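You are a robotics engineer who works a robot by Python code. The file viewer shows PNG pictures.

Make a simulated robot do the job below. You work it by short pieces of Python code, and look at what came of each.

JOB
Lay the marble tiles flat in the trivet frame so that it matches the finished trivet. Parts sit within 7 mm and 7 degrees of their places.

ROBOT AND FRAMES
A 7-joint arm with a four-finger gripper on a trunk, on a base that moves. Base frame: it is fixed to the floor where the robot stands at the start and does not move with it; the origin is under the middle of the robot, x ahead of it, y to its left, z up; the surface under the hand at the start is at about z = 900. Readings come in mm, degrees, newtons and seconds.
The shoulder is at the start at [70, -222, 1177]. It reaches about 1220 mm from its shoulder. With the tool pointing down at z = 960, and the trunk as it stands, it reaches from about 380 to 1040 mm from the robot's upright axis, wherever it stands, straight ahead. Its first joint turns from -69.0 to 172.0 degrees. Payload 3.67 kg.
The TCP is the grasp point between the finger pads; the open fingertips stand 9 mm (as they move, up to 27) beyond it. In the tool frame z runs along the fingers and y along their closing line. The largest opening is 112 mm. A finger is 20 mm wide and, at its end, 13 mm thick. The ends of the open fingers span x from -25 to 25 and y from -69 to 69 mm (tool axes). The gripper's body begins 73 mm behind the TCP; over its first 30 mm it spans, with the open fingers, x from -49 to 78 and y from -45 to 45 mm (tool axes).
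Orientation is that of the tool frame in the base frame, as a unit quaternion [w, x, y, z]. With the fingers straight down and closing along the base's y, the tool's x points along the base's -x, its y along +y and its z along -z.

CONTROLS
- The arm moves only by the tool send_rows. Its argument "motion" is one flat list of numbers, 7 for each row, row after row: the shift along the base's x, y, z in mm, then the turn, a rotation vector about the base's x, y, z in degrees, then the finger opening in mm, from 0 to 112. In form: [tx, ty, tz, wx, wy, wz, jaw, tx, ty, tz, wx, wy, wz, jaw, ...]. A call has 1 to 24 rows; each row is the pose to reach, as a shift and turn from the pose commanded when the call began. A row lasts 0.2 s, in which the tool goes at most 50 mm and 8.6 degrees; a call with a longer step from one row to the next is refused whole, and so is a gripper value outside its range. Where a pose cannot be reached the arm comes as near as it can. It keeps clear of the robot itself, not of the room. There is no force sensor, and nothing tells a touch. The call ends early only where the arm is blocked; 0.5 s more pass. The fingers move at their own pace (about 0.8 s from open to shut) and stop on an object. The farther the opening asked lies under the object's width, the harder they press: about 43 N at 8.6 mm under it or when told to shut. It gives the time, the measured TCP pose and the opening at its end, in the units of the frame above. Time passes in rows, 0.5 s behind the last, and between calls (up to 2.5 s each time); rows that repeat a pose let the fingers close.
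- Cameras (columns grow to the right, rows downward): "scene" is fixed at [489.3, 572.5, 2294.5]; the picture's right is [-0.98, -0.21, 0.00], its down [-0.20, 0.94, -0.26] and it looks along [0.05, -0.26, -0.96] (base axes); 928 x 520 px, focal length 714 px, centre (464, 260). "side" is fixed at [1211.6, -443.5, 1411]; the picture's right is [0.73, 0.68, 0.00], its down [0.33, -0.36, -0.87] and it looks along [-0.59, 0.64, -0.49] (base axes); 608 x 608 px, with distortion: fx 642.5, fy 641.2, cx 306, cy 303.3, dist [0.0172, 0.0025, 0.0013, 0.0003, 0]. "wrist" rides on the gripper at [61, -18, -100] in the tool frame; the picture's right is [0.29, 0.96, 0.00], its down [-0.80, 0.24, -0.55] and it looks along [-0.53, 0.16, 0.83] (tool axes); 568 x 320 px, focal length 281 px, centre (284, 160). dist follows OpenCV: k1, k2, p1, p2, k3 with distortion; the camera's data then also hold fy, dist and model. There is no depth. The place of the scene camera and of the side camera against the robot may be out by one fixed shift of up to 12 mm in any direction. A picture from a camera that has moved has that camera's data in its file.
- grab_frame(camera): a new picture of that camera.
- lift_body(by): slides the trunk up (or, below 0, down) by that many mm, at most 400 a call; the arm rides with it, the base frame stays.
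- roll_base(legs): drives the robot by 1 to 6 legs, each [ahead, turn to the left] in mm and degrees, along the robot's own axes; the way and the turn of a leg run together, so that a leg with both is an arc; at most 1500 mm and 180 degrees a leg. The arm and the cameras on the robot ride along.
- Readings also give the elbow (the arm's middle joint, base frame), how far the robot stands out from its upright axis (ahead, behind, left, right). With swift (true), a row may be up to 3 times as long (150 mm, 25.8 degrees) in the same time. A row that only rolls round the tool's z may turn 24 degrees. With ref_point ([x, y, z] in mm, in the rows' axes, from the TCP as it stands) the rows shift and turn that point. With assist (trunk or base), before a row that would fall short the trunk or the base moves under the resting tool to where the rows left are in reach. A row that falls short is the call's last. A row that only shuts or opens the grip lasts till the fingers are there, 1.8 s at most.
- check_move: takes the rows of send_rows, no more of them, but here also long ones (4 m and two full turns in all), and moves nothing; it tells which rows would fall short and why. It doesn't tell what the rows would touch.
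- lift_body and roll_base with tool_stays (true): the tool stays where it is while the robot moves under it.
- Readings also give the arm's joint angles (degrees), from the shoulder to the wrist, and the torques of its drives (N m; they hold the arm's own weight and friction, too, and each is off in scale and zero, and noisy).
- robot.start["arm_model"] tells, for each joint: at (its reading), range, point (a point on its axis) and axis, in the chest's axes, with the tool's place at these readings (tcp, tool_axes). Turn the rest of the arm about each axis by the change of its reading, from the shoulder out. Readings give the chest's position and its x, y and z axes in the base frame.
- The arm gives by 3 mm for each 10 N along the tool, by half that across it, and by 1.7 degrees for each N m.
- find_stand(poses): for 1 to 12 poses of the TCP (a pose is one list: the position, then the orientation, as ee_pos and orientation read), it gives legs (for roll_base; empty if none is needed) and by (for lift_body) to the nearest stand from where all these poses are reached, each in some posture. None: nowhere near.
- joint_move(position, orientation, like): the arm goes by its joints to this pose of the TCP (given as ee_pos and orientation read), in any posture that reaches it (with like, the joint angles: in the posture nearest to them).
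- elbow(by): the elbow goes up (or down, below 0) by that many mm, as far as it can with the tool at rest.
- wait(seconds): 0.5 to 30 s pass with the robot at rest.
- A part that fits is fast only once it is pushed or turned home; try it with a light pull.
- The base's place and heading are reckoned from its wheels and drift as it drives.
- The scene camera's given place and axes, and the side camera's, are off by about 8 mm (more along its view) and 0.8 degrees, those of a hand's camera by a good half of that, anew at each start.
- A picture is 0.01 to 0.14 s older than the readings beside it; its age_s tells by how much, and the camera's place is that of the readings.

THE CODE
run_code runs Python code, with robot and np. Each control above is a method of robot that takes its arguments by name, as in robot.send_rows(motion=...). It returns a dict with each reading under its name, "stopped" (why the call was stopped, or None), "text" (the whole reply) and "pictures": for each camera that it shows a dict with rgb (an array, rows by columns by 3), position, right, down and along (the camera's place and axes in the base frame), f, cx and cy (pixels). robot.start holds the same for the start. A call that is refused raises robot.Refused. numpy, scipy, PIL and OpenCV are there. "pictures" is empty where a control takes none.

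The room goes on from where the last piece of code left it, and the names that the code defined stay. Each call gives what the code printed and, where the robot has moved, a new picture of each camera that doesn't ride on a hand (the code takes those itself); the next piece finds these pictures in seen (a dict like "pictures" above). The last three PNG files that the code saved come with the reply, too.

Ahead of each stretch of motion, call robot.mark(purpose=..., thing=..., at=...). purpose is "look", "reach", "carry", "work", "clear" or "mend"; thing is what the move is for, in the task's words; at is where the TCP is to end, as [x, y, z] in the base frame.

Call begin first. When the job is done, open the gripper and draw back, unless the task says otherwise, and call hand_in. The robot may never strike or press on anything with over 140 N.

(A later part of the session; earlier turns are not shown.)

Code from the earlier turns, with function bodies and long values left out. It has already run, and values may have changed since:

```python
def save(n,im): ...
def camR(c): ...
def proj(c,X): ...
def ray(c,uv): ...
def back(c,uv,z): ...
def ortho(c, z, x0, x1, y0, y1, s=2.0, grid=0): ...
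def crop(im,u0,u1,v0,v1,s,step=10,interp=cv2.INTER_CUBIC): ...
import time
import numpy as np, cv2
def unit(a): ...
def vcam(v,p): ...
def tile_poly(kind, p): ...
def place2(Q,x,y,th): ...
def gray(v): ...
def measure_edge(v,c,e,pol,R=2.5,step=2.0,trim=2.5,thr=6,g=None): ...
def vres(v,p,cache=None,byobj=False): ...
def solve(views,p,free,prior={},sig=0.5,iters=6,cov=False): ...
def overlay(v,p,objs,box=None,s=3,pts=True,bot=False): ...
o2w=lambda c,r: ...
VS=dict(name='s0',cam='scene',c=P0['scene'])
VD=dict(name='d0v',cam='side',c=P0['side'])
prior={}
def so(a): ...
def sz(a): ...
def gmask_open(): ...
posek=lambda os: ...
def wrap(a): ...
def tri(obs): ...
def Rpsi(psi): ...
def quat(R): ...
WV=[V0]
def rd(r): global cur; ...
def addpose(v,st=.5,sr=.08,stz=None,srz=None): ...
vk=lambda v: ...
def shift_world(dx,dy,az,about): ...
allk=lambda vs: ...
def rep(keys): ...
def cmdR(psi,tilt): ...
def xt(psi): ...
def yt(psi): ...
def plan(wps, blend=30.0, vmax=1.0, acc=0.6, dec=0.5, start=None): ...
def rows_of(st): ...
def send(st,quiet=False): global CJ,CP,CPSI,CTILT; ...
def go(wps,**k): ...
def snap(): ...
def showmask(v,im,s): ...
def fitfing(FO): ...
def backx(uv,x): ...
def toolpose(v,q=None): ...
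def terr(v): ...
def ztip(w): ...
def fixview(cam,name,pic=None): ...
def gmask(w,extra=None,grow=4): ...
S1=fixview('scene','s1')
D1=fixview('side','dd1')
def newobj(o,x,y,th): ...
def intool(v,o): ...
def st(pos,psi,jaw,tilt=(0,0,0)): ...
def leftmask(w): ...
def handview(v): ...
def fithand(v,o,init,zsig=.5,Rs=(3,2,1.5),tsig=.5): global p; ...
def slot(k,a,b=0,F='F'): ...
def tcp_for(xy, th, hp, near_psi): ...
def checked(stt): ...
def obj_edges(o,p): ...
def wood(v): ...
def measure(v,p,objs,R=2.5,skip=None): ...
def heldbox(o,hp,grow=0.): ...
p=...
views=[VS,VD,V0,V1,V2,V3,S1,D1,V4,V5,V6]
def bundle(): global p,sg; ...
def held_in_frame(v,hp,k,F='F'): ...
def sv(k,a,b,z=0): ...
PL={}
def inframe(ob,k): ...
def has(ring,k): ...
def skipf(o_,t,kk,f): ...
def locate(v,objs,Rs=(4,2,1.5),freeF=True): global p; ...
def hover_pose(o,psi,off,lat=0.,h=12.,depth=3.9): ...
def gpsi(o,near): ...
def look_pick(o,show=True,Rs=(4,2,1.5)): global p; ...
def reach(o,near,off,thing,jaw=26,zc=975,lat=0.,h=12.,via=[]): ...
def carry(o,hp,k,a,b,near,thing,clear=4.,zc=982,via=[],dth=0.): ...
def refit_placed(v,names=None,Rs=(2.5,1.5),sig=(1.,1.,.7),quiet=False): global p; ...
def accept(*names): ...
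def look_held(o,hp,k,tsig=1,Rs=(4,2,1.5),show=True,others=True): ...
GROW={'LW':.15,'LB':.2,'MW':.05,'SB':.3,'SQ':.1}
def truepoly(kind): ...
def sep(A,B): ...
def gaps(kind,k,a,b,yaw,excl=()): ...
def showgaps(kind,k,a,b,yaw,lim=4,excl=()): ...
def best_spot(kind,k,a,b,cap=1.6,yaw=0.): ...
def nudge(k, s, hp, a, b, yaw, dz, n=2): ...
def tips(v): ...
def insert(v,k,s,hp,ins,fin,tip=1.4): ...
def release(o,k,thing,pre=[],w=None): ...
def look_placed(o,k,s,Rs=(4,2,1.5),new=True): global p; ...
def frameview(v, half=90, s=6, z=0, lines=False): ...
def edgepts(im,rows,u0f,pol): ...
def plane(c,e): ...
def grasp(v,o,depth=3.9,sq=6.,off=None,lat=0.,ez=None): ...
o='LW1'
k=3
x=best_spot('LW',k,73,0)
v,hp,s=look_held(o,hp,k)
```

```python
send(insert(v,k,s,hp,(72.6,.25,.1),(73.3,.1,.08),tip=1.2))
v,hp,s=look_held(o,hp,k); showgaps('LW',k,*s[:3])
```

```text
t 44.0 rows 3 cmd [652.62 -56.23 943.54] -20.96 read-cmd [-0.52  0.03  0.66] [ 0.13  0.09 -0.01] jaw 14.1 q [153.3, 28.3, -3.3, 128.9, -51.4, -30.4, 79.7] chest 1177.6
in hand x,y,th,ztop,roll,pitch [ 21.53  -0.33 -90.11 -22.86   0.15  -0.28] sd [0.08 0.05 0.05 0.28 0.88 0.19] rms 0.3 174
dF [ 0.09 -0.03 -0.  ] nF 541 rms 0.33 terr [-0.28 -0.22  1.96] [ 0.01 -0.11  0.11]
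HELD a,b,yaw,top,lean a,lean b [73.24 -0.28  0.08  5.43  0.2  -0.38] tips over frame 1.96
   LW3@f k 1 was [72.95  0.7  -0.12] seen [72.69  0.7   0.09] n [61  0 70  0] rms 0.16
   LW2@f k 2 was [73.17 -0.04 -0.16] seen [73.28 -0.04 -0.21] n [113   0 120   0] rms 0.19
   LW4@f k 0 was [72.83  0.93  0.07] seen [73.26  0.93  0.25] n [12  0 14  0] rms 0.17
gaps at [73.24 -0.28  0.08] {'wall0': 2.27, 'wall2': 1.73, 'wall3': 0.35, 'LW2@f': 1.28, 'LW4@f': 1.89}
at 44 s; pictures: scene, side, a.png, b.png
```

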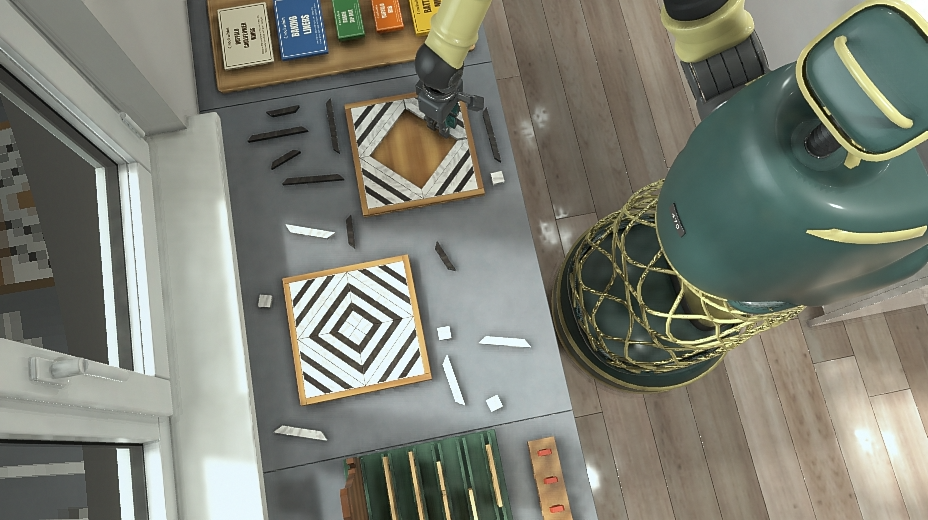

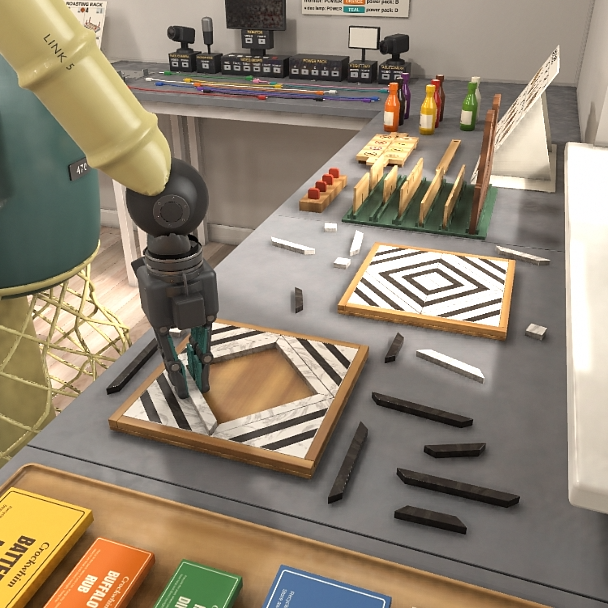

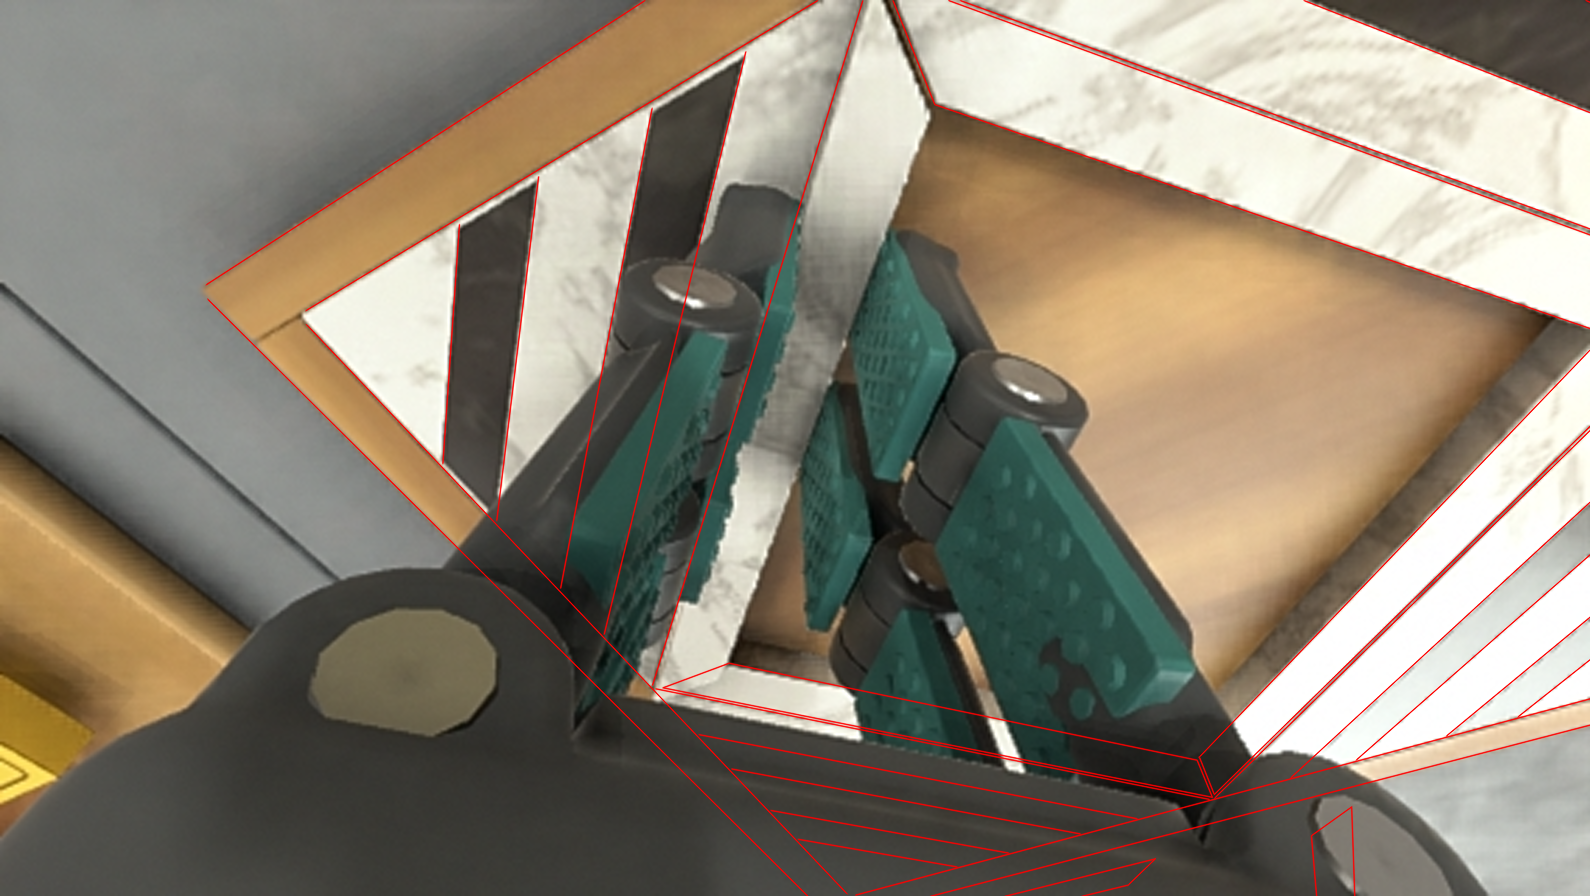

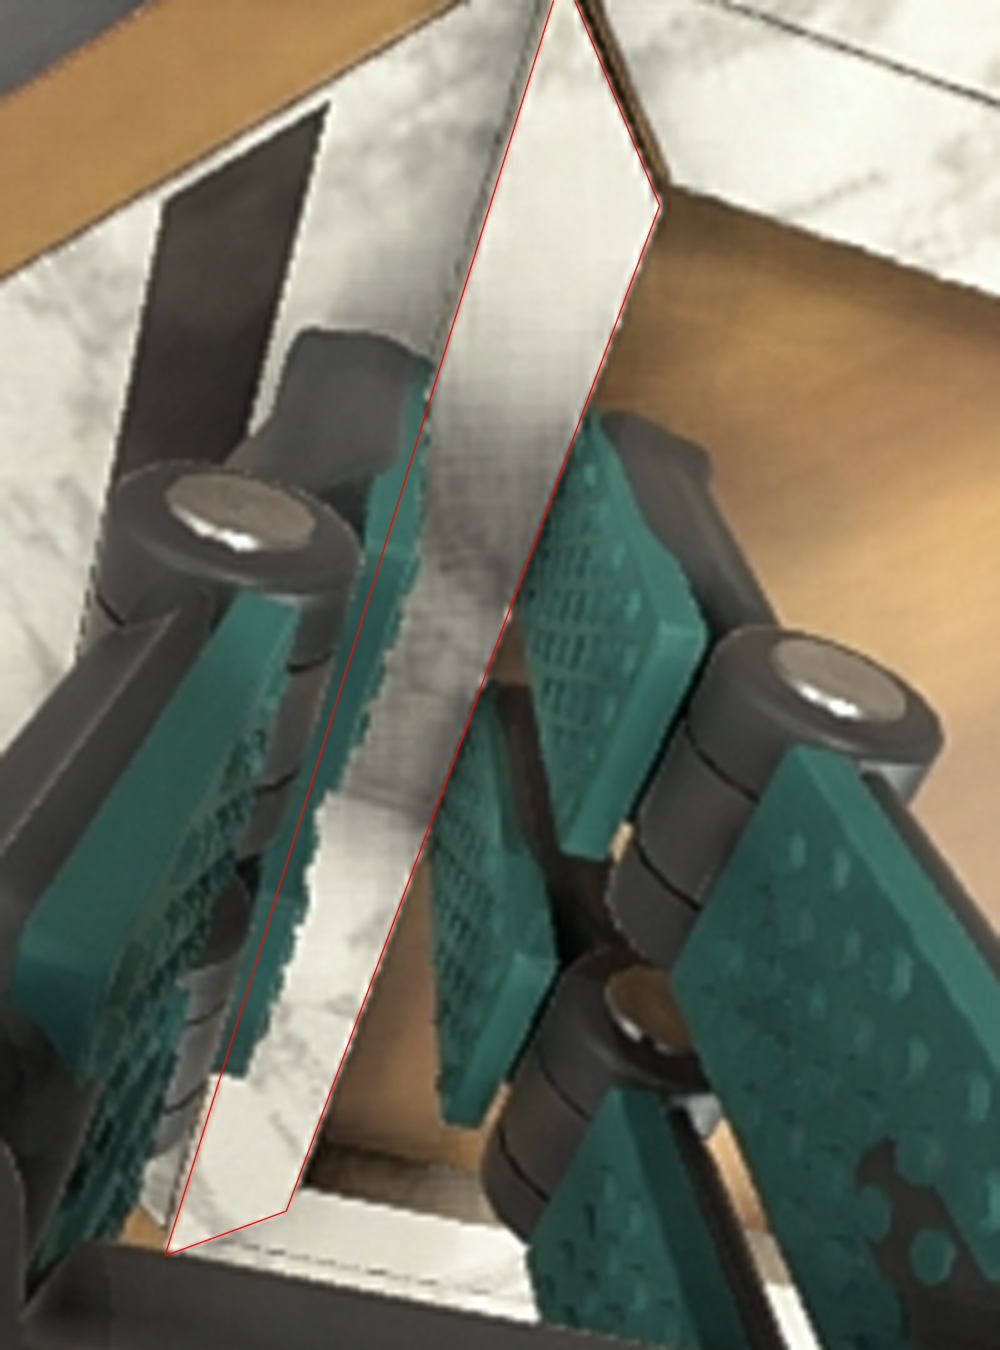

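```python
release(o,k,'long white marble tile')
v=look_placed(o,k,s); save('c.png',overlay(v,p,['F']+list(PL),None,2.2,pts=False))
assert abs(inframe('LW1@f',3)[0]-73.1)<1.2
o='LB2'; reach(o,-64,11,'long black marble tile',jaw=24)
v=look_pick(o)
```

```text
t 45.3 rows 3 cmd [652.62 -56.23 955.54] -20.96 read-cmd [0.48 0.43 0.56] [ 0.11 -0.02 -0.01] jaw 28.1 q [154.7, 28.7, -3.0, 129.1, -51.0, -31.8, 79.5] chest 1177.3
dF [0.22 0.04 0.01] nF 562 rms 0.29 terr [-0.97  0.03  1.38] [ 0.07 -0.13  0.1 ]
   LW1@f k 3 was [73.24 -0.28  0.08] seen [72.31  0.04  0.16] n [117   9  97  16] rms 0.2
   LW3@f k 1 was [72.95  0.7  -0.12] seen [72.64  0.31 -0.05] n [67  5 67  0] rms 0.13
   LW2@f k 2 was [73.17 -0.04 -0.16] seen [73.23 -0.35 -0.22] n [115  15 115   5] rms 0.21
   LW4@f k 0 was [72.83  0.93  0.07] seen [73.09  1.5   0.2 ] n [31  0 22  9] rms 0.21
gaps at [72.31  0.04  0.16] {'wall0': 1.94, 'wall2': 2.05, 'wall3': 1.17, 'LW2@f': 0.91, 'LW4@f': 0.91}
t 47.3 rows 8 cmd [543.83 -57.3  942.69] -63.88 read-cmd [0.87 0.2  0.81] [-0.12 -0.19 -0.29] jaw 24.4 q [155.8, 12.3, -8.7, 142.7, -35.0, -13.5, 113.5] chest 1177.3
LB2 moved [-0.36 -0.82 -0.21] n 126 rms 0.39 0.28 in tool [-10.06   0.34  35.11] yaw err -0.03 terr [-0.38 -1.84  1.42] [-0.24 -0.27 -0.19] sd z 0.18
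at 47 s; pictures: scene, side, b.png, c.png, a.png
```

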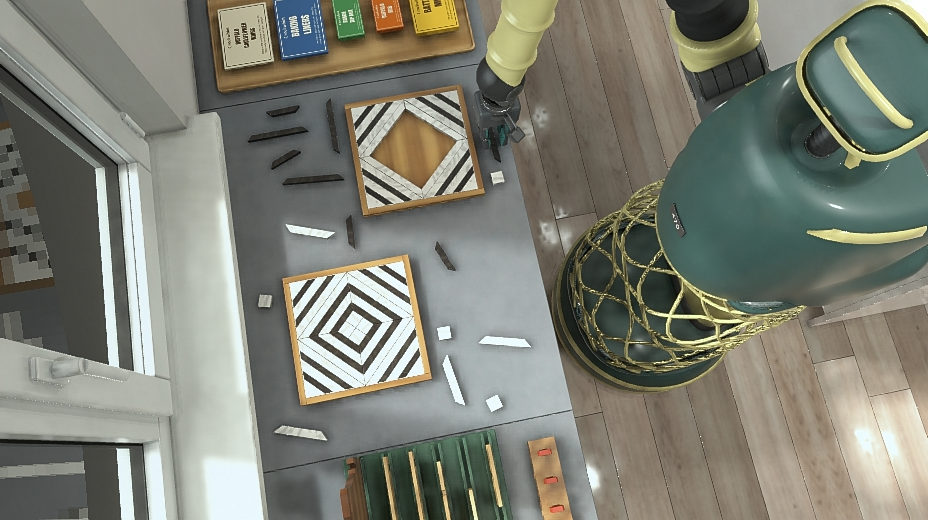

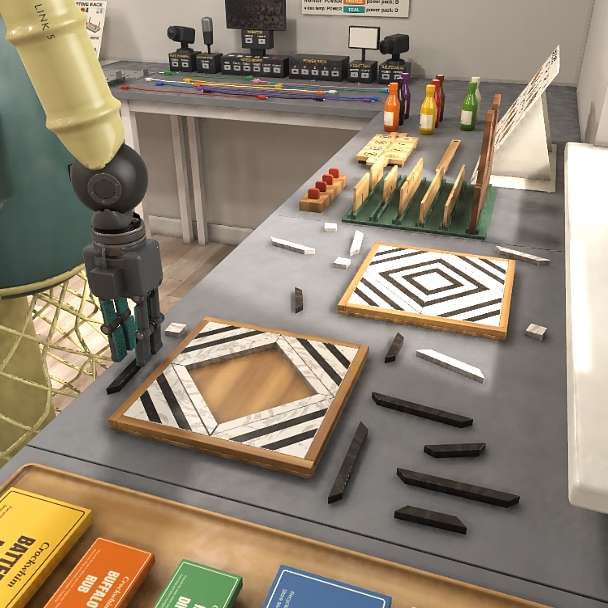

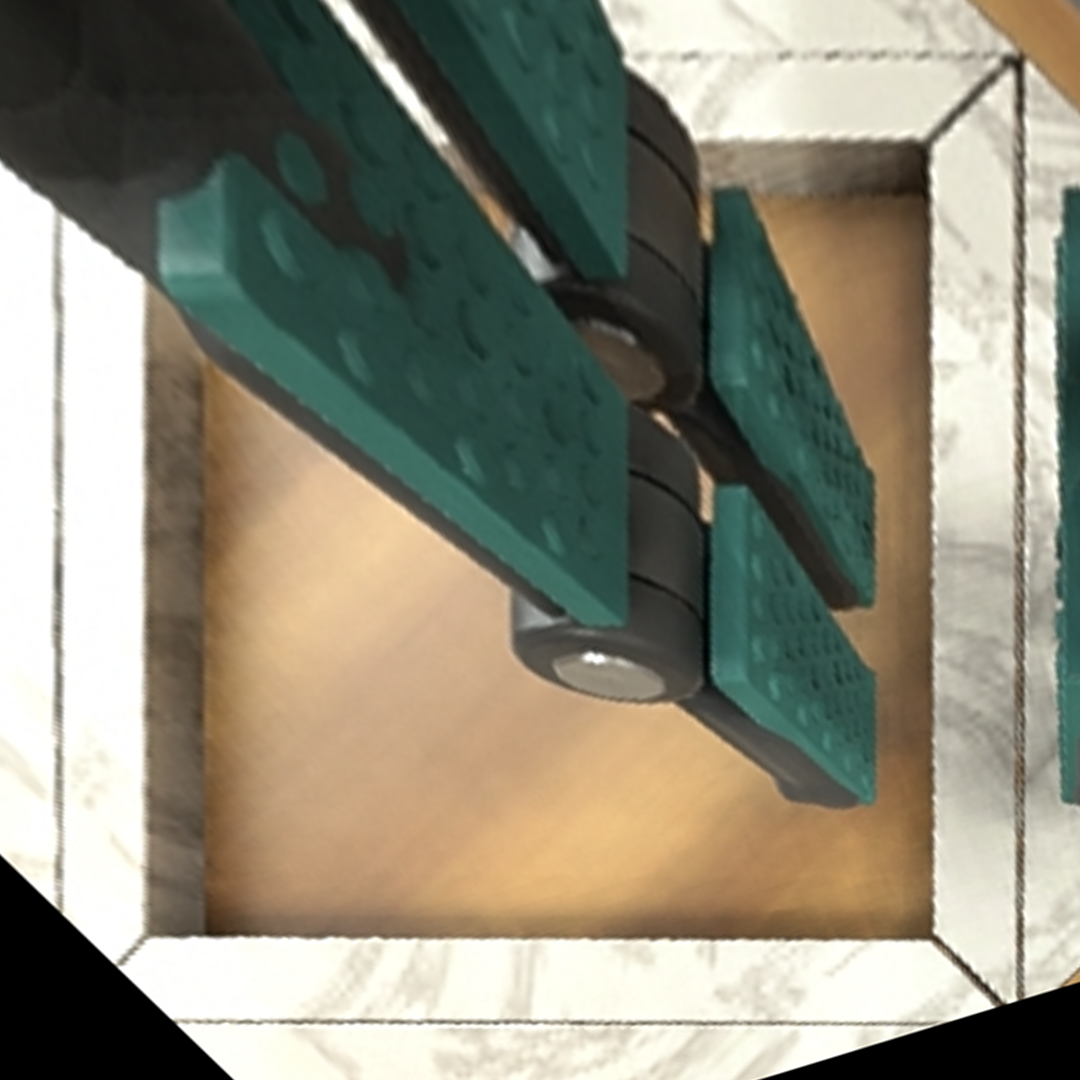

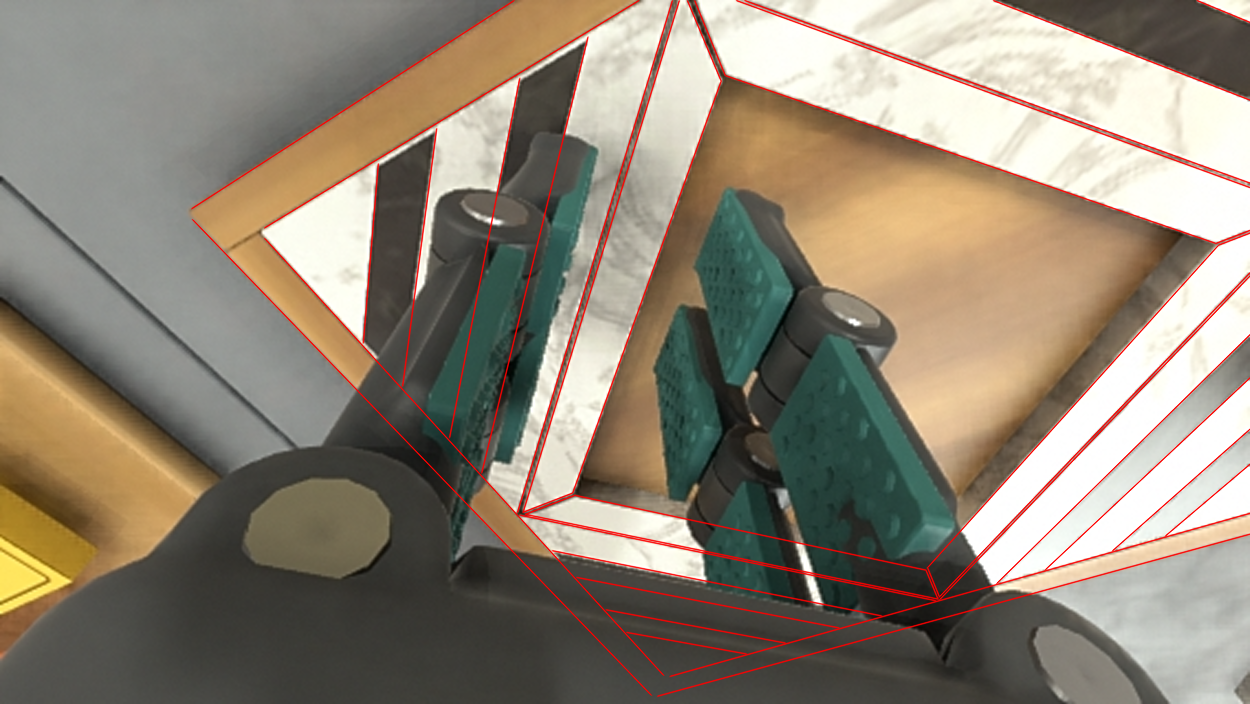

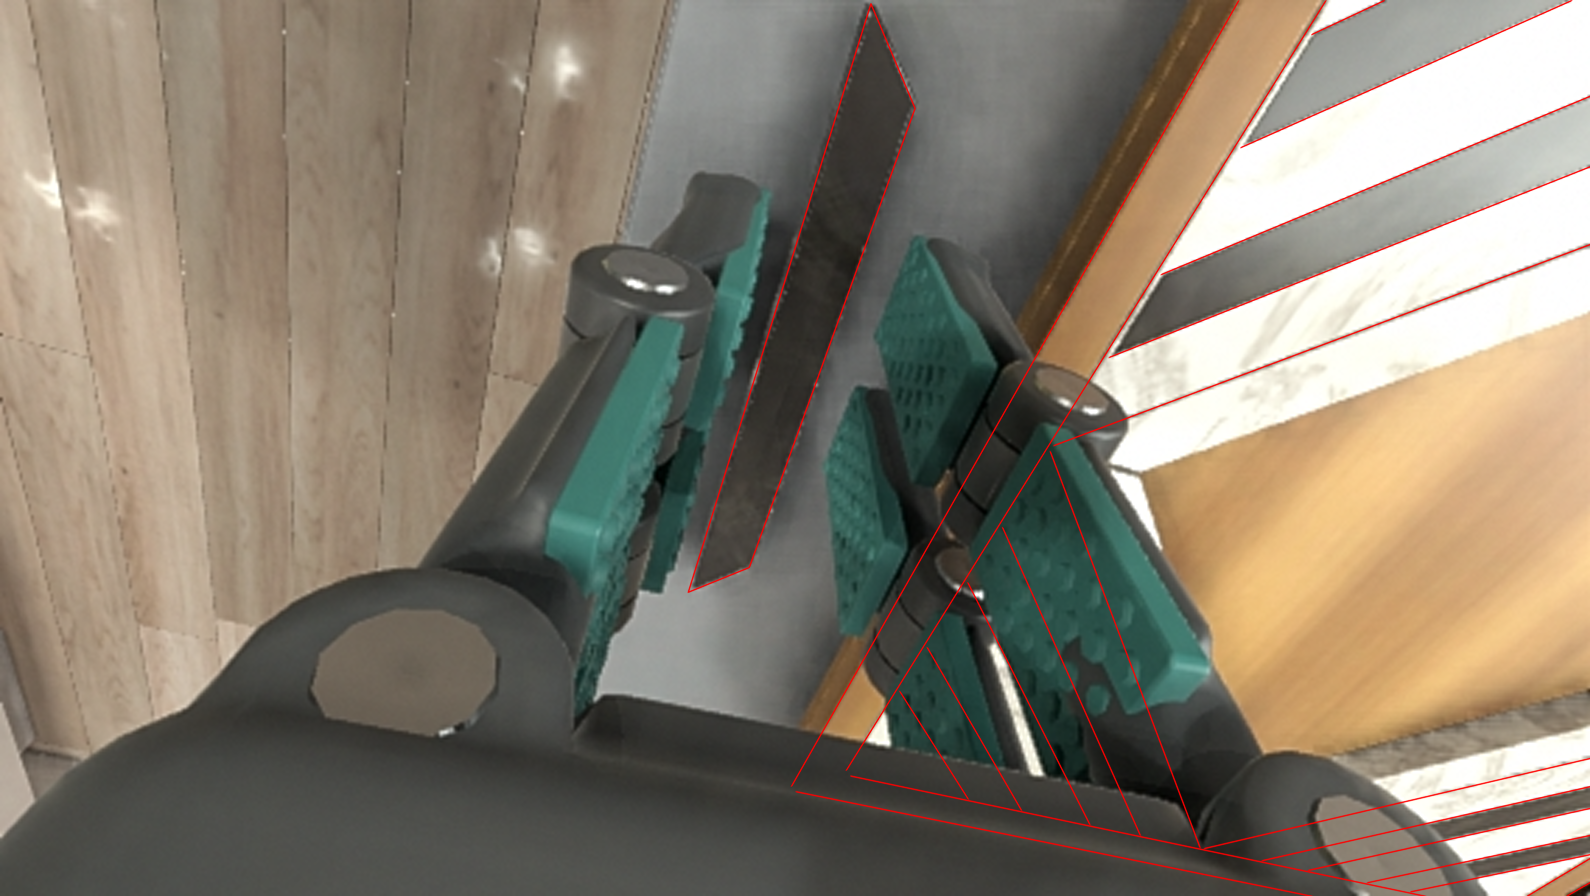

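```python
accept('LW3@f','LW2@f','LW4@f')
rel={q:inframe(q,PL[q]) for q in PL}
def rebundle():
    global views
    rel={q:inframe(q,PL[q]) for q in PL}
    views=[VS,VD,S1,D1]+[w_ for w_ in WV if w_['M'] and w_['name']+'.dx' in p]
    for w_ in views: w_['M']={a:b for a,b in w_['M'].items() if not a.endswith('@f')}
    bundle()
    for q,a in rel.items(): xy,th=slot(PL[q],a[0],a[1]); newobj(q,*xy,th+a[2])
t0=time.time(); rebundle(); print(time.time()-t0, intool(v,o),terr(v))
k=3; x=best_spot('LB',k,58,0,cap=1.3)
hp=grasp(v,o,off=11); print(hp)
carry(o,hp,k,x[0],x[1],-21,'long black marble tile',clear=3.5)
v,hp,s=look_held(o,hp,k); showgaps('LB',k,*s[:3])
```

```text
[0.22, 0.22, 0.18, 0.25, 0.21, 0.16, 0.17, 0.15, 0.27, 0.15, 0.22, 0.23, 0.23, 0.23, 0.29, 0.23, 0.2, 0.19, 0.2, 0.2, 0.23, 0.29, 0.27, 0.27, 0.27, 0.19, 0.24, 0.21, 0.19, 0.33]
{'wrist.tx': (-0.76, 0.05), 'wrist.rx': (0.18, 0.02), 'wrist.ty': (2.04, 0.05), 'wrist.ry': (-0.12, 0.03), 'wrist.tz': (-2.45, 0.05), 'wrist.rz': (-0.18, 0.04), 'wrist.b': (0.1, 0.01), 'F.x': (698.76, 0.18), 'F.y': (3.74, 0.18), 'F.th': (-21.04, 0.04), 'd0': (80.39, 0.07), 'd1': (95.21, 0.07), 'd2': (107.12, 0.08), 'd3': (122.8, 0.1), 'd4': (134.73, 0.1), 'e1': (65.72, 0.07), 'e2': (52.5, 0.07), 'e3': (37.53, 0.07), 'e4': (24.34, 0.09), 'r0': (113.95, 0.09), 'r1': (125.93, 0.1), 'hR': (17.68, 0.05), 'zt': (899.13, 0.2), 'hF': (17.9, 0.05), 't': (9.63, 0.05), 'LW.w': (13.73, 0.02), 'LW.L': (157.98, 0.16), 'LB.w': (11.33, 0.04), 'LB.L': (127.77, 0.19), 'MW.w': (14.9, 0.03), 'MW.L': (103.85, 0.18), 'SB.w': (11.48, 0.04), 'SB.L': (71.77, 0.18), 'SQ.w': (23.88, 0.05)}
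25.27622961997986 (array([-9.55,  0.63, 34.73]), np.float64(-0.36871994277519465), array([ 0.01, -0.  ,  1.  ])) (array([-0.25, -1.78,  0.74]), array([-0.25, -0.34, -0.22]))
gaps at [57.46  0.01  0.01] {'LW2@f': 2.71, 'LW4@f': 2.52, 'LW1@f': 1.8}
t 49.0 rows 4 cmd [543.76 -55.72 930.13] -63.51 read-cmd [0.64 0.02 1.97] [-0.12 -0.19 -0.09] jaw 12.0 q [153.8, 11.6, -8.6, 142.5, -34.9, -11.6, 113.4] chest 1177.2
[ 11.     0.   -90.   -22.17   0.     0.  ]
t 51.5 rows 10 cmd [667.86 -45.74 951.73] -21.04 read-cmd [ 1.24 -1.76 -0.53] [ 0.2  -0.15  0.07] jaw 12.0 q [152.8, 29.3, -1.2, 126.8, -51.4, -32.9, 80.2] chest 1176.8
in hand x,y,th,ztop,roll,pitch [ 11.89  -0.46 -90.49 -22.42   2.32   0.17] sd [0.12 0.06 0.07 0.33 0.48 0.25] rms 0.3 142
dF [ 0.1  -0.07 -0.01] nF 752 rms 0.21 terr [-0.04 -1.04 -0.09] [ 0.09 -0.13  0.09]
HELD a,b,yaw,top,lean a,lean b [58.65  1.19 -0.39 12.21  2.45  0.09] tips over frame 8.51
   LW3@f k 1 was [72.64  0.31 -0.05] seen [72.64  0.19 -0.1 ] n [77  4 81  0] rms 0.13
   LW2@f k 2 was [73.23 -0.35 -0.22] seen [73.32  0.04 -0.26] n [ 67   0 118   4] rms 0.26
   LW4@f k 0 was [73.09  1.5   0.2 ] seen [72.84  1.5   0.06] n [17  0 11  0] rms 0.18
   LW1@f k 3 was [72.31  0.04  0.16] seen [72.32  0.04  0.26] n [31  0 25  0] rms 0.2
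gaps at [58.65  1.19 -0.39] {'LW2@f': 3.86, 'LW4@f': 1.38, 'LW1@f': 0.16}
at 51 s; pictures: scene, side, a.png, b.png
```

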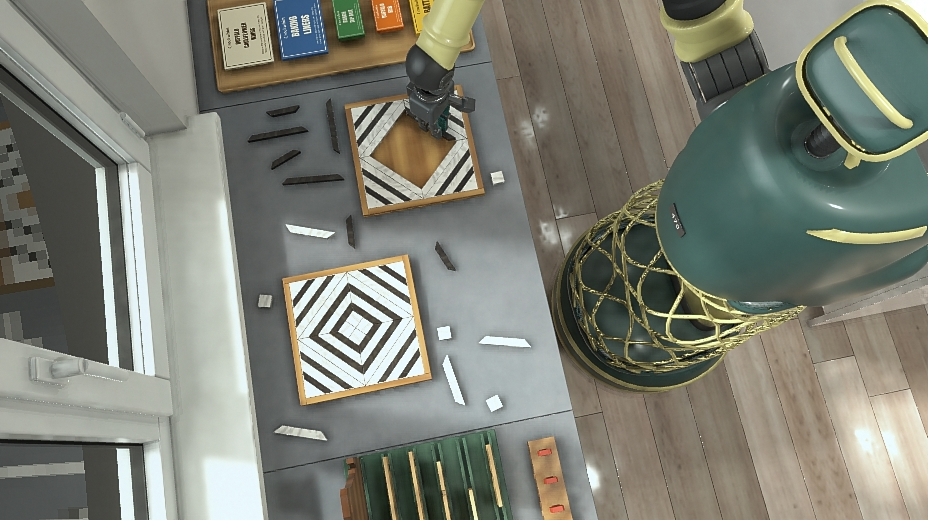

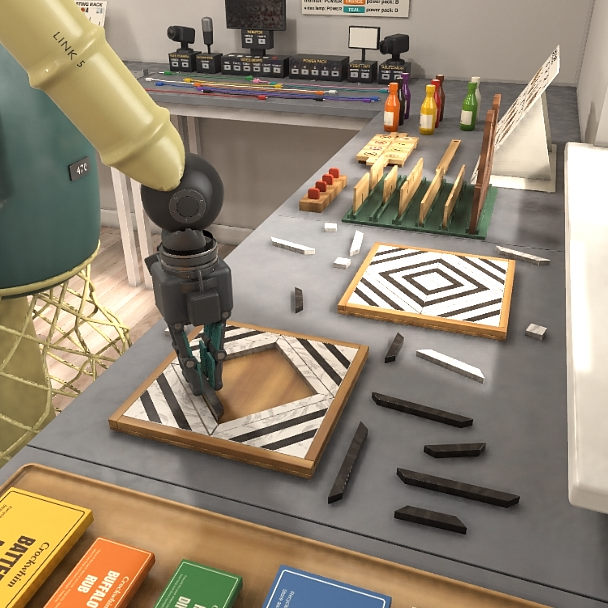

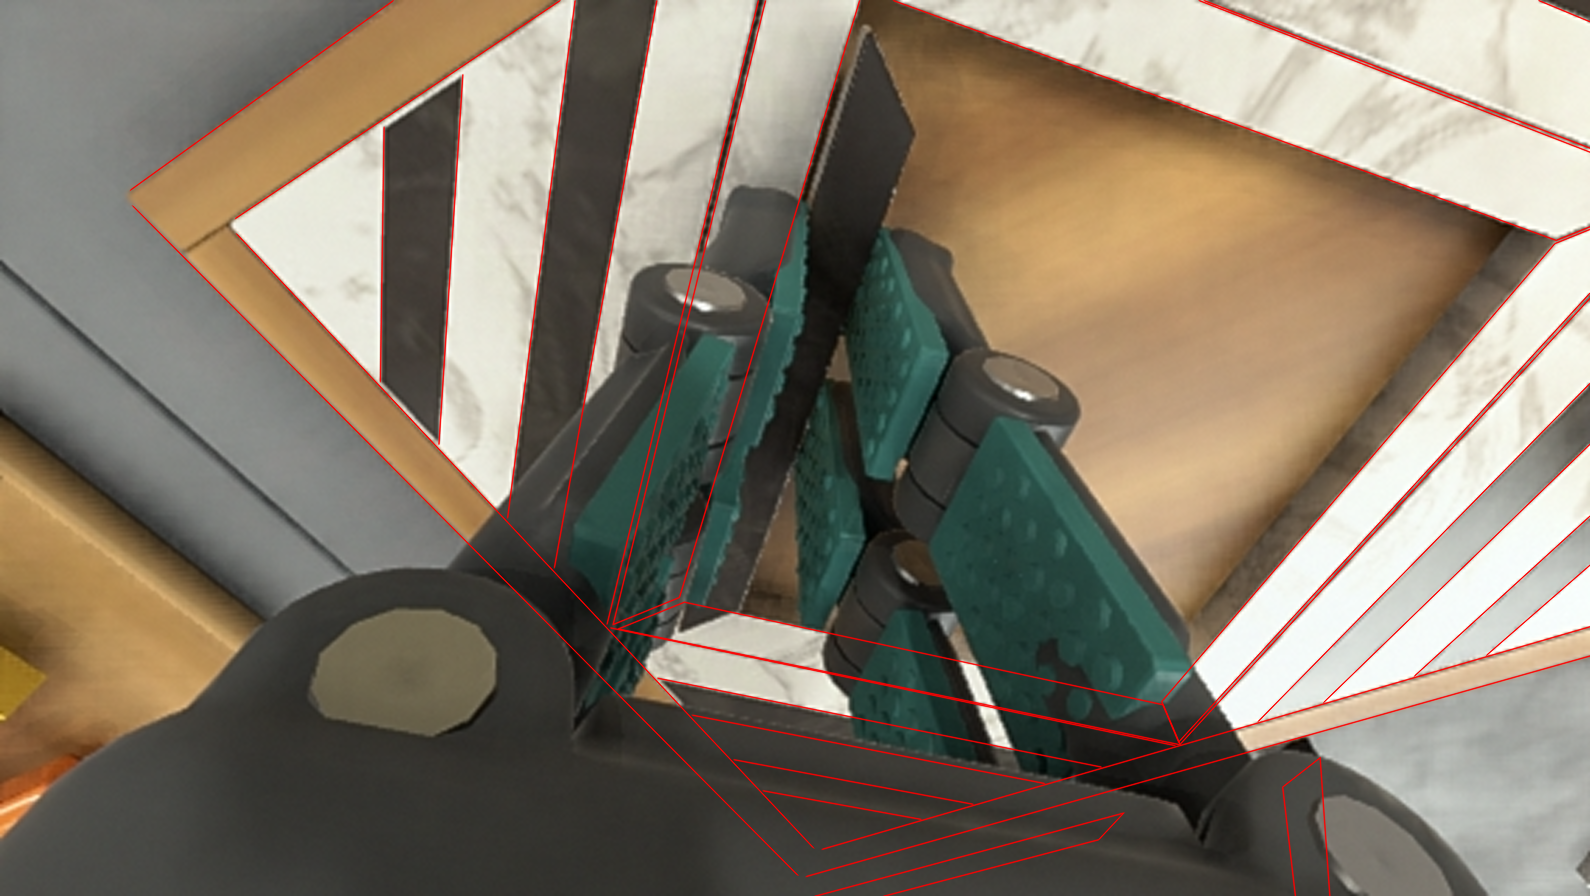

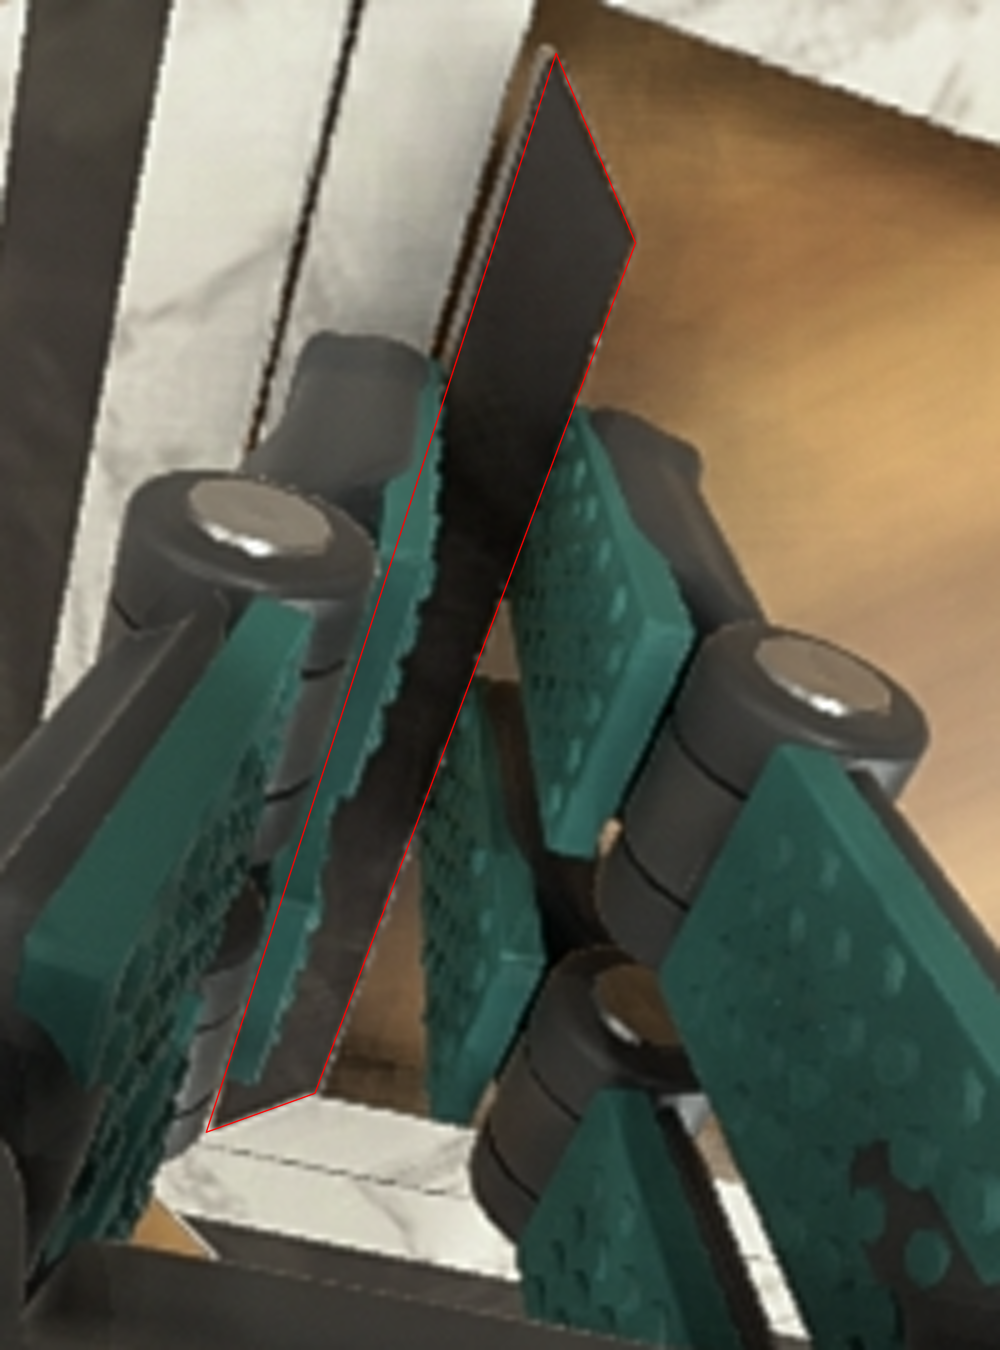

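```python
GROW.update(LB=.42,SB=.35,LW=.15,MW=.1)
def measure(v,p,objs,R=2.5,skip=None):
    c=vcam(v,p); M={}
    for o in objs:
        E,T=obj_edges(o,p); idx=[];U=[]
        for i,(e,(tag,pol,k)) in enumerate(zip(E,T)):
            d=e[1]-e[0]; out=np.array([d[1],-d[0],0]); out/=np.linalg.norm(out)
            w=c['position']-e.mean(0); facing=out@w/w[2]; lim=.02
            if '@h' in o: lim=.2
            if skip and skip(o,tag,k,facing): continue
            if tag=='bot' and (facing<=lim or pol<0): continue
            if tag=='top' and pol>0 and facing>lim: continue
            if tag=='r1' and facing>-0.02: continue
            u=measure_edge(v,c,e,pol,R,g=wood(v) if tag[0]=='r' else None)
            if len(u)>=3: U.append(u); idx+= [i]*len(u)
        if U:
            U=np.vstack(U); cc=dict(v['c']); cc.update(right=[1,0,0],down=[0,1,0],along=[0,0,1])
            M[o]=(np.array(idx),ray(cc,U),U)
    v['M']=M; return M
def fithand(v,o,init,zsig=.5,Rs=(3,2,1.5),tsig=.5):
    global p
    h=handview(v); ob=o.split('@')[0]+'@'+h['name']; newobj(ob,*init[:3]); p[ob+'.z']=init[3]-p['t']; prior[ob+'.z']=(p[ob+'.z'],zsig)
    n=h['name']; prior[n+'.ax']=(0,.3); prior[n+'.ay']=(0,tsig); prior[ob+'.x']=(init[0],2)
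    prior[ob+'.y']=(-.25,.15); prior[ob+'.th']=(round(init[2]/90)*90-.12,.15)
    for R in Rs:
        measure(h,p,[ob],R); p,s_=solve([h],p,posek([ob])+[ob+'.z',n+'.ax',n+'.ay'],prior,sig=1.,cov=True)
    out=np.array([p[ob+'.x'],p[ob+'.y'],p[ob+'.th'],p[ob+'.z']+p['t'],-p[n+'.ax'],-p[n+'.ay']])
    print('in hand x,y,th,ztop,roll,pitch',out,'rms',round(np.std(vres(h,p)),2),np.bincount(h['M'][ob][0]%4,minlength=4))
    return h,ob,out
h,ob,hp=fithand(v,o,hp,zsig=.35); s=held_in_frame(v,hp,k); print(s); showgaps('LB',k,*s[:3])
send(insert(v,k,s,hp,(57.7,.3,0),(60.6,0,0),tip=.8))
v,hp,s=look_held(o,hp,k); showgaps('LB',k,*s[:3])
```

```text
in hand x,y,th,ztop,roll,pitch [ 11.57  -0.42 -90.14 -22.44   0.02   0.24] rms 0.43 [36  9 83 18]
[58.61  0.88 -0.05 12.19  0.14  0.16]
gaps at [58.61  0.88 -0.05] {'LW2@f': 3.05, 'LW4@f': 1.13, 'LW1@f': 0.35}
t 52.5 rows 4 cmd [666.32 -47.28 944.03] -21.0 read-cmd [ 0.48 -0.62  0.27] [ 0.09 -0.13  0.02] jaw 12.0 q [152.1, 29.0, -1.6, 127.1, -51.8, -31.7, 80.4] chest 1176.8
in hand x,y,th,ztop,roll,pitch [ 11.59  -0.37 -90.16 -22.46   0.     0.71] rms 0.47 [28  6 82 18]
dF [-0.02 -0.14 -0.  ] nF 708 rms 0.21 terr [-0.37 -0.45  0.94] [ 0.13 -0.23  0.06]
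HELD a,b,yaw,top,lean a,lean b [60.1  -0.47 -0.05  5.51  0.2   0.54] tips over frame 1.84
   LW3@f k 1 was [72.64  0.31 -0.05] seen [72.67  0.31  0.02] n [71  0 80  0] rms 0.2
   LW2@f k 2 was [73.23 -0.35 -0.22] seen [73.36 -0.35 -0.26] n [ 71   0 129   0] rms 0.26
   LW4@f k 0 was [73.09  1.5   0.2 ] seen [72.97  1.5   0.16] n [19  0 15  0] rms 0.2
   LW1@f k 3 was [72.31  0.04  0.16] seen [72.68  0.04  0.25] n [29  0  0  0] rms 0.13
gaps at [60.1  -0.47 -0.05] {'LW2@f': 1.7, 'LW4@f': 3.02, 'LW1@f': -1.12}
at 53 s; pictures: scene, side, a.png, b.png
```

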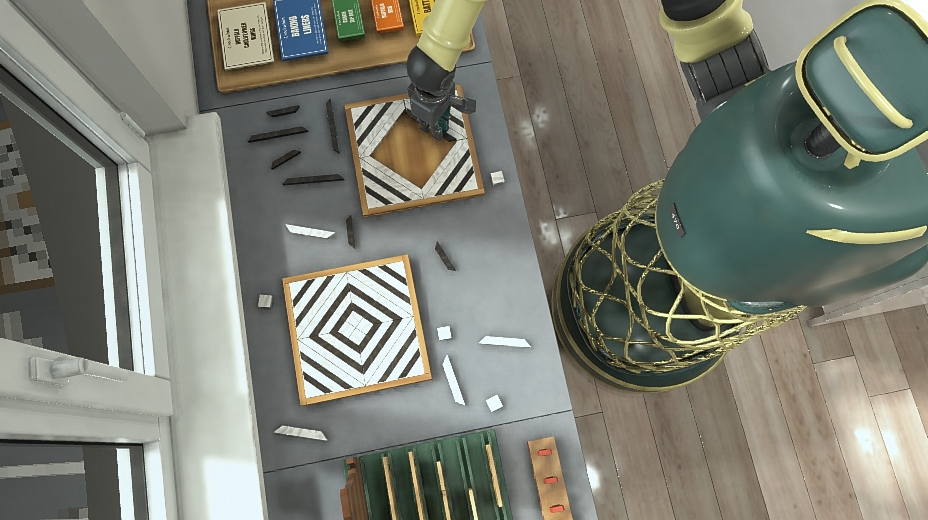

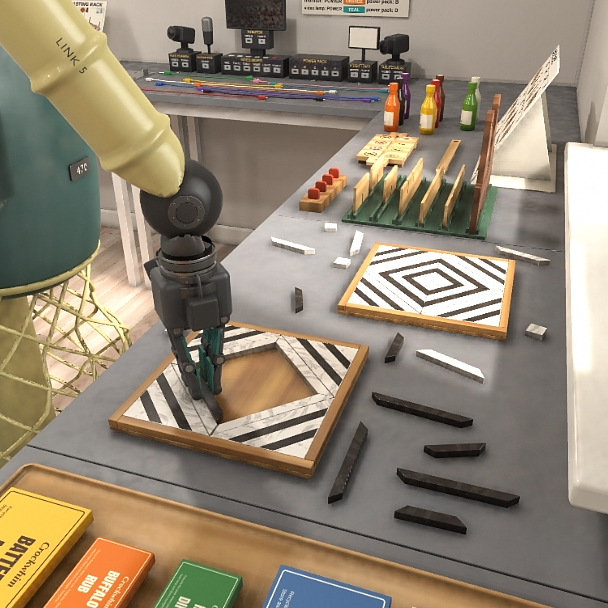

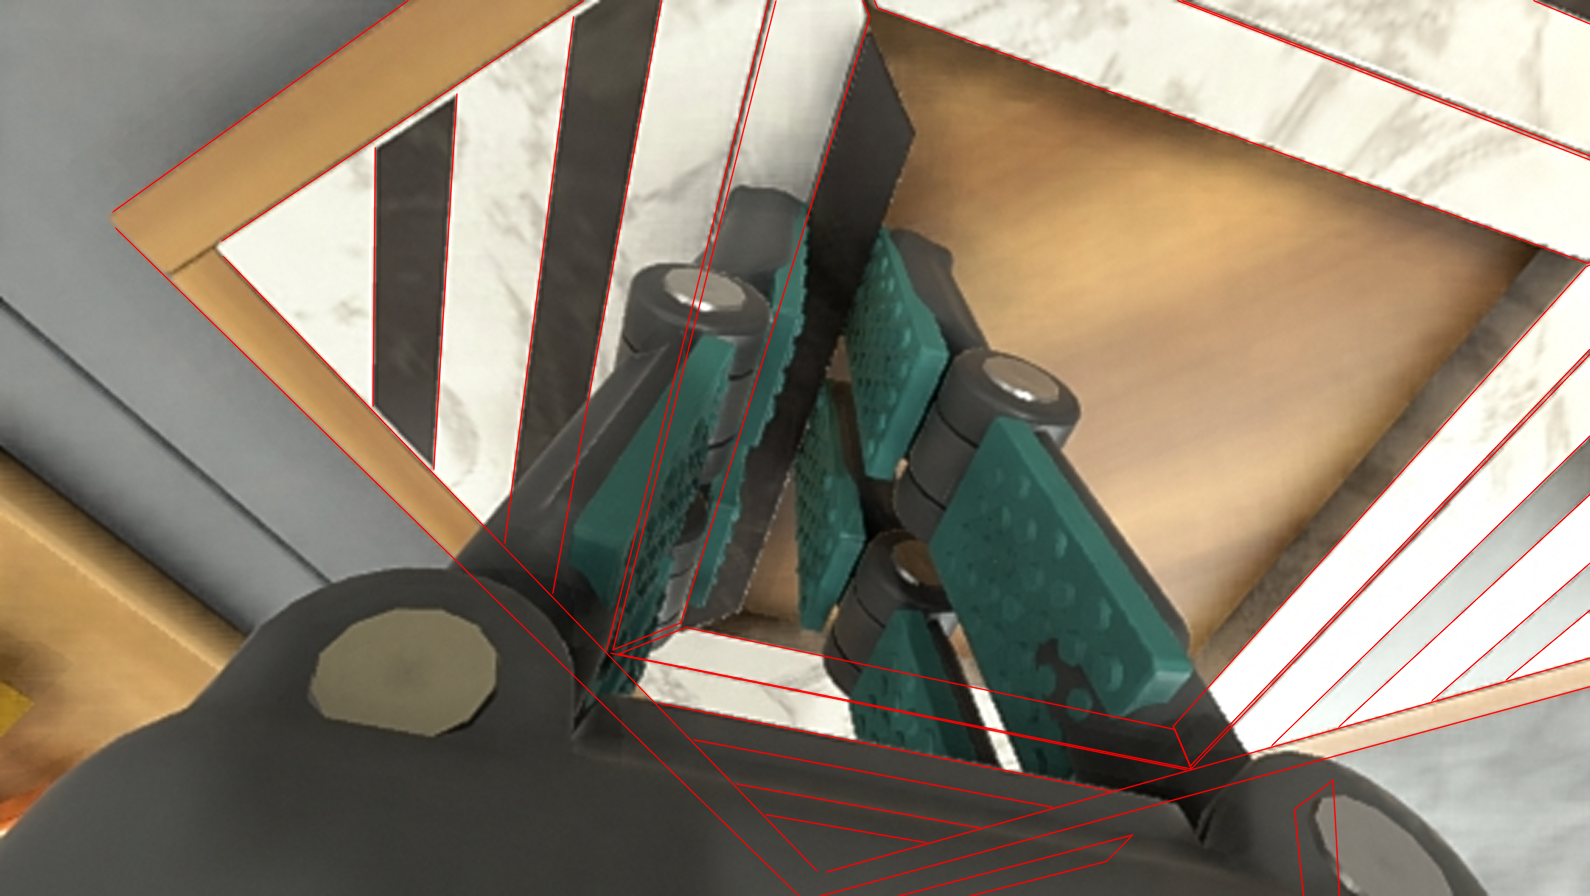

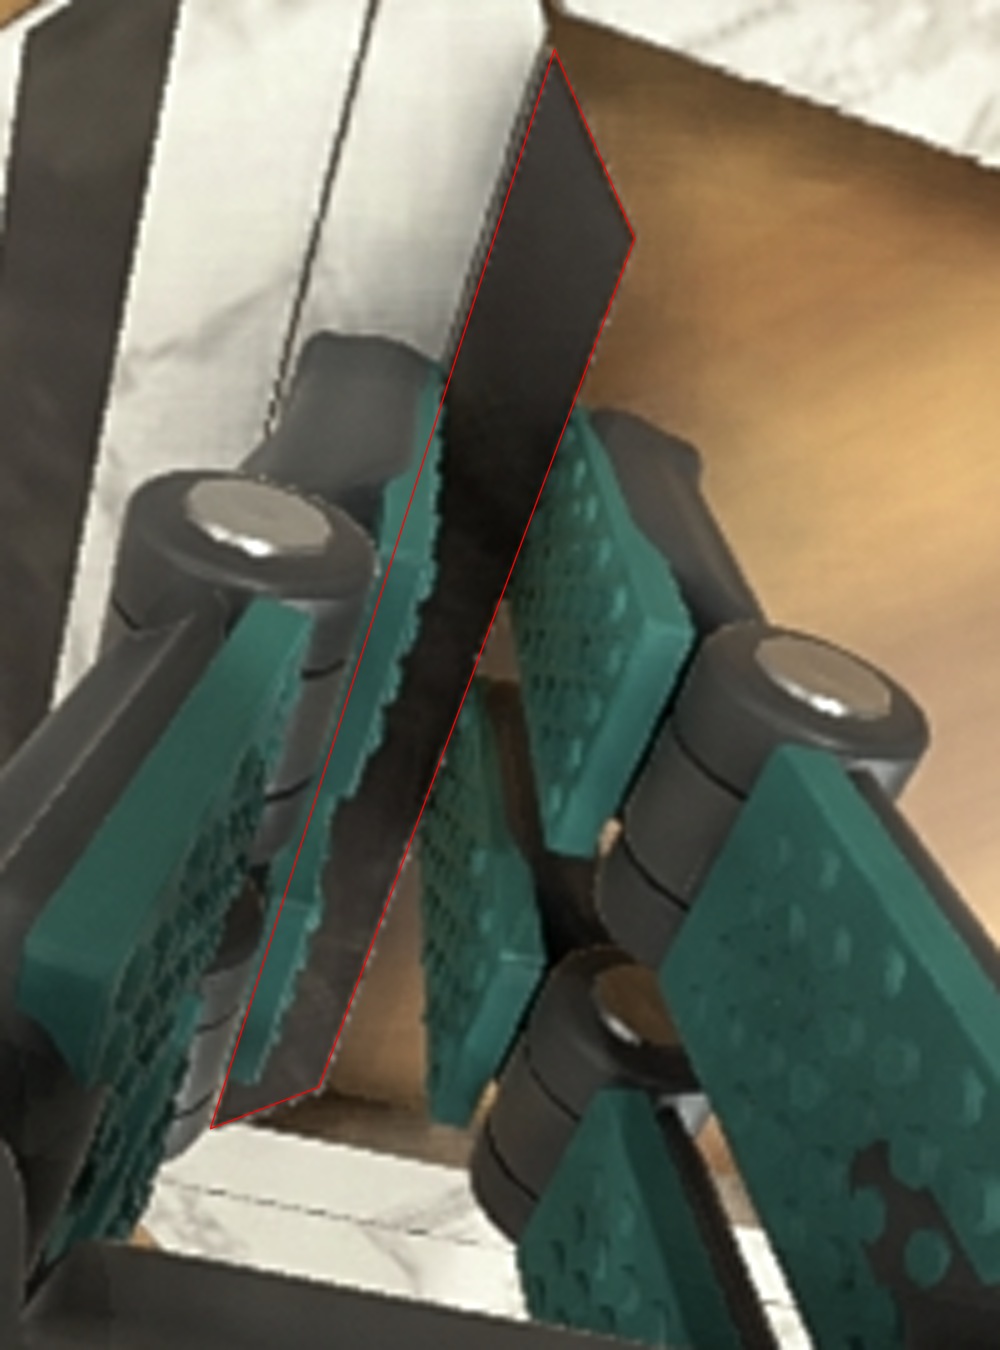

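```python
release(o,k,'long black marble tile',pre=nudge(k,s,hp,s[0]+.8,s[1]+.2,s[2],-.3,n=1))
v=look_placed(o,k,s); save('c.png',overlay(v,p,['F']+list(PL),None,2.2,pts=False))
assert abs(inframe('LB2@f',3)[0]-60)<1.6
o='LB1'; reach(o,-66,11,'long black marble tile',jaw=22,h=13)
v=look_pick(o)
```

```text
t 54.3 rows 3 cmd [666.22 -48.1  955.73] -21.0 read-cmd [ 0.88 -1.1  -0.83] [ 0.    0.   -0.21] jaw 25.3 q [153.4, 29.2, -1.6, 127.0, -50.8, -33.2, 79.6] chest 1176.7
dF [0.07 0.05 0.01] nF 708 rms 0.21 terr [-0.37 -1.19  0.15] [-0.03 -0.02 -0.12]
   LB2@f k 3 was [60.1  -0.47 -0.05] seen [60.37 -0.32 -0.34] n [ 0  6 82 15] rms 0.26
   LW3@f k 1 was [72.64  0.31 -0.05] seen [72.63  0.17 -0.08] n [75  5 76  0] rms 0.13
   LW2@f k 2 was [73.23 -0.35 -0.22] seen [73.31  0.13 -0.25] n [ 71   0 119   5] rms 0.23
   LW4@f k 0 was [73.09  1.5   0.2 ] seen [72.95  1.56  0.13] n [30  0 26  3] rms 0.18
   LW1@f k 3 was [72.31  0.04  0.16] seen [73.44  0.04 -0.04] n [ 30   0 106   0] rms 0.26
gaps at [60.37 -0.32 -0.34] {'LW2@f': 1.83, 'LW4@f': 3.36, 'LW1@f': -1.73}
t 56.5 rows 9 cmd [874.59  -1.23 943.34] -66.36 read-cmd [1.01 0.63 0.66] [0.22 0.13 0.03] jaw 22.0 q [136.7, 25.0, 2.5, 95.6, -29.4, -42.8, 101.3] chest 1176.8
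LB1 moved [ 0.43 -0.45  0.21] n 109 rms 0.34 0.22 in tool [-11.83   0.39  34.33] yaw err 0.23 terr [-0.3   0.   -0.26] [-0.08 -0.06 -0.02] sd z 0.06
at 56 s; pictures: scene, side, b.png, c.png, a.png
```

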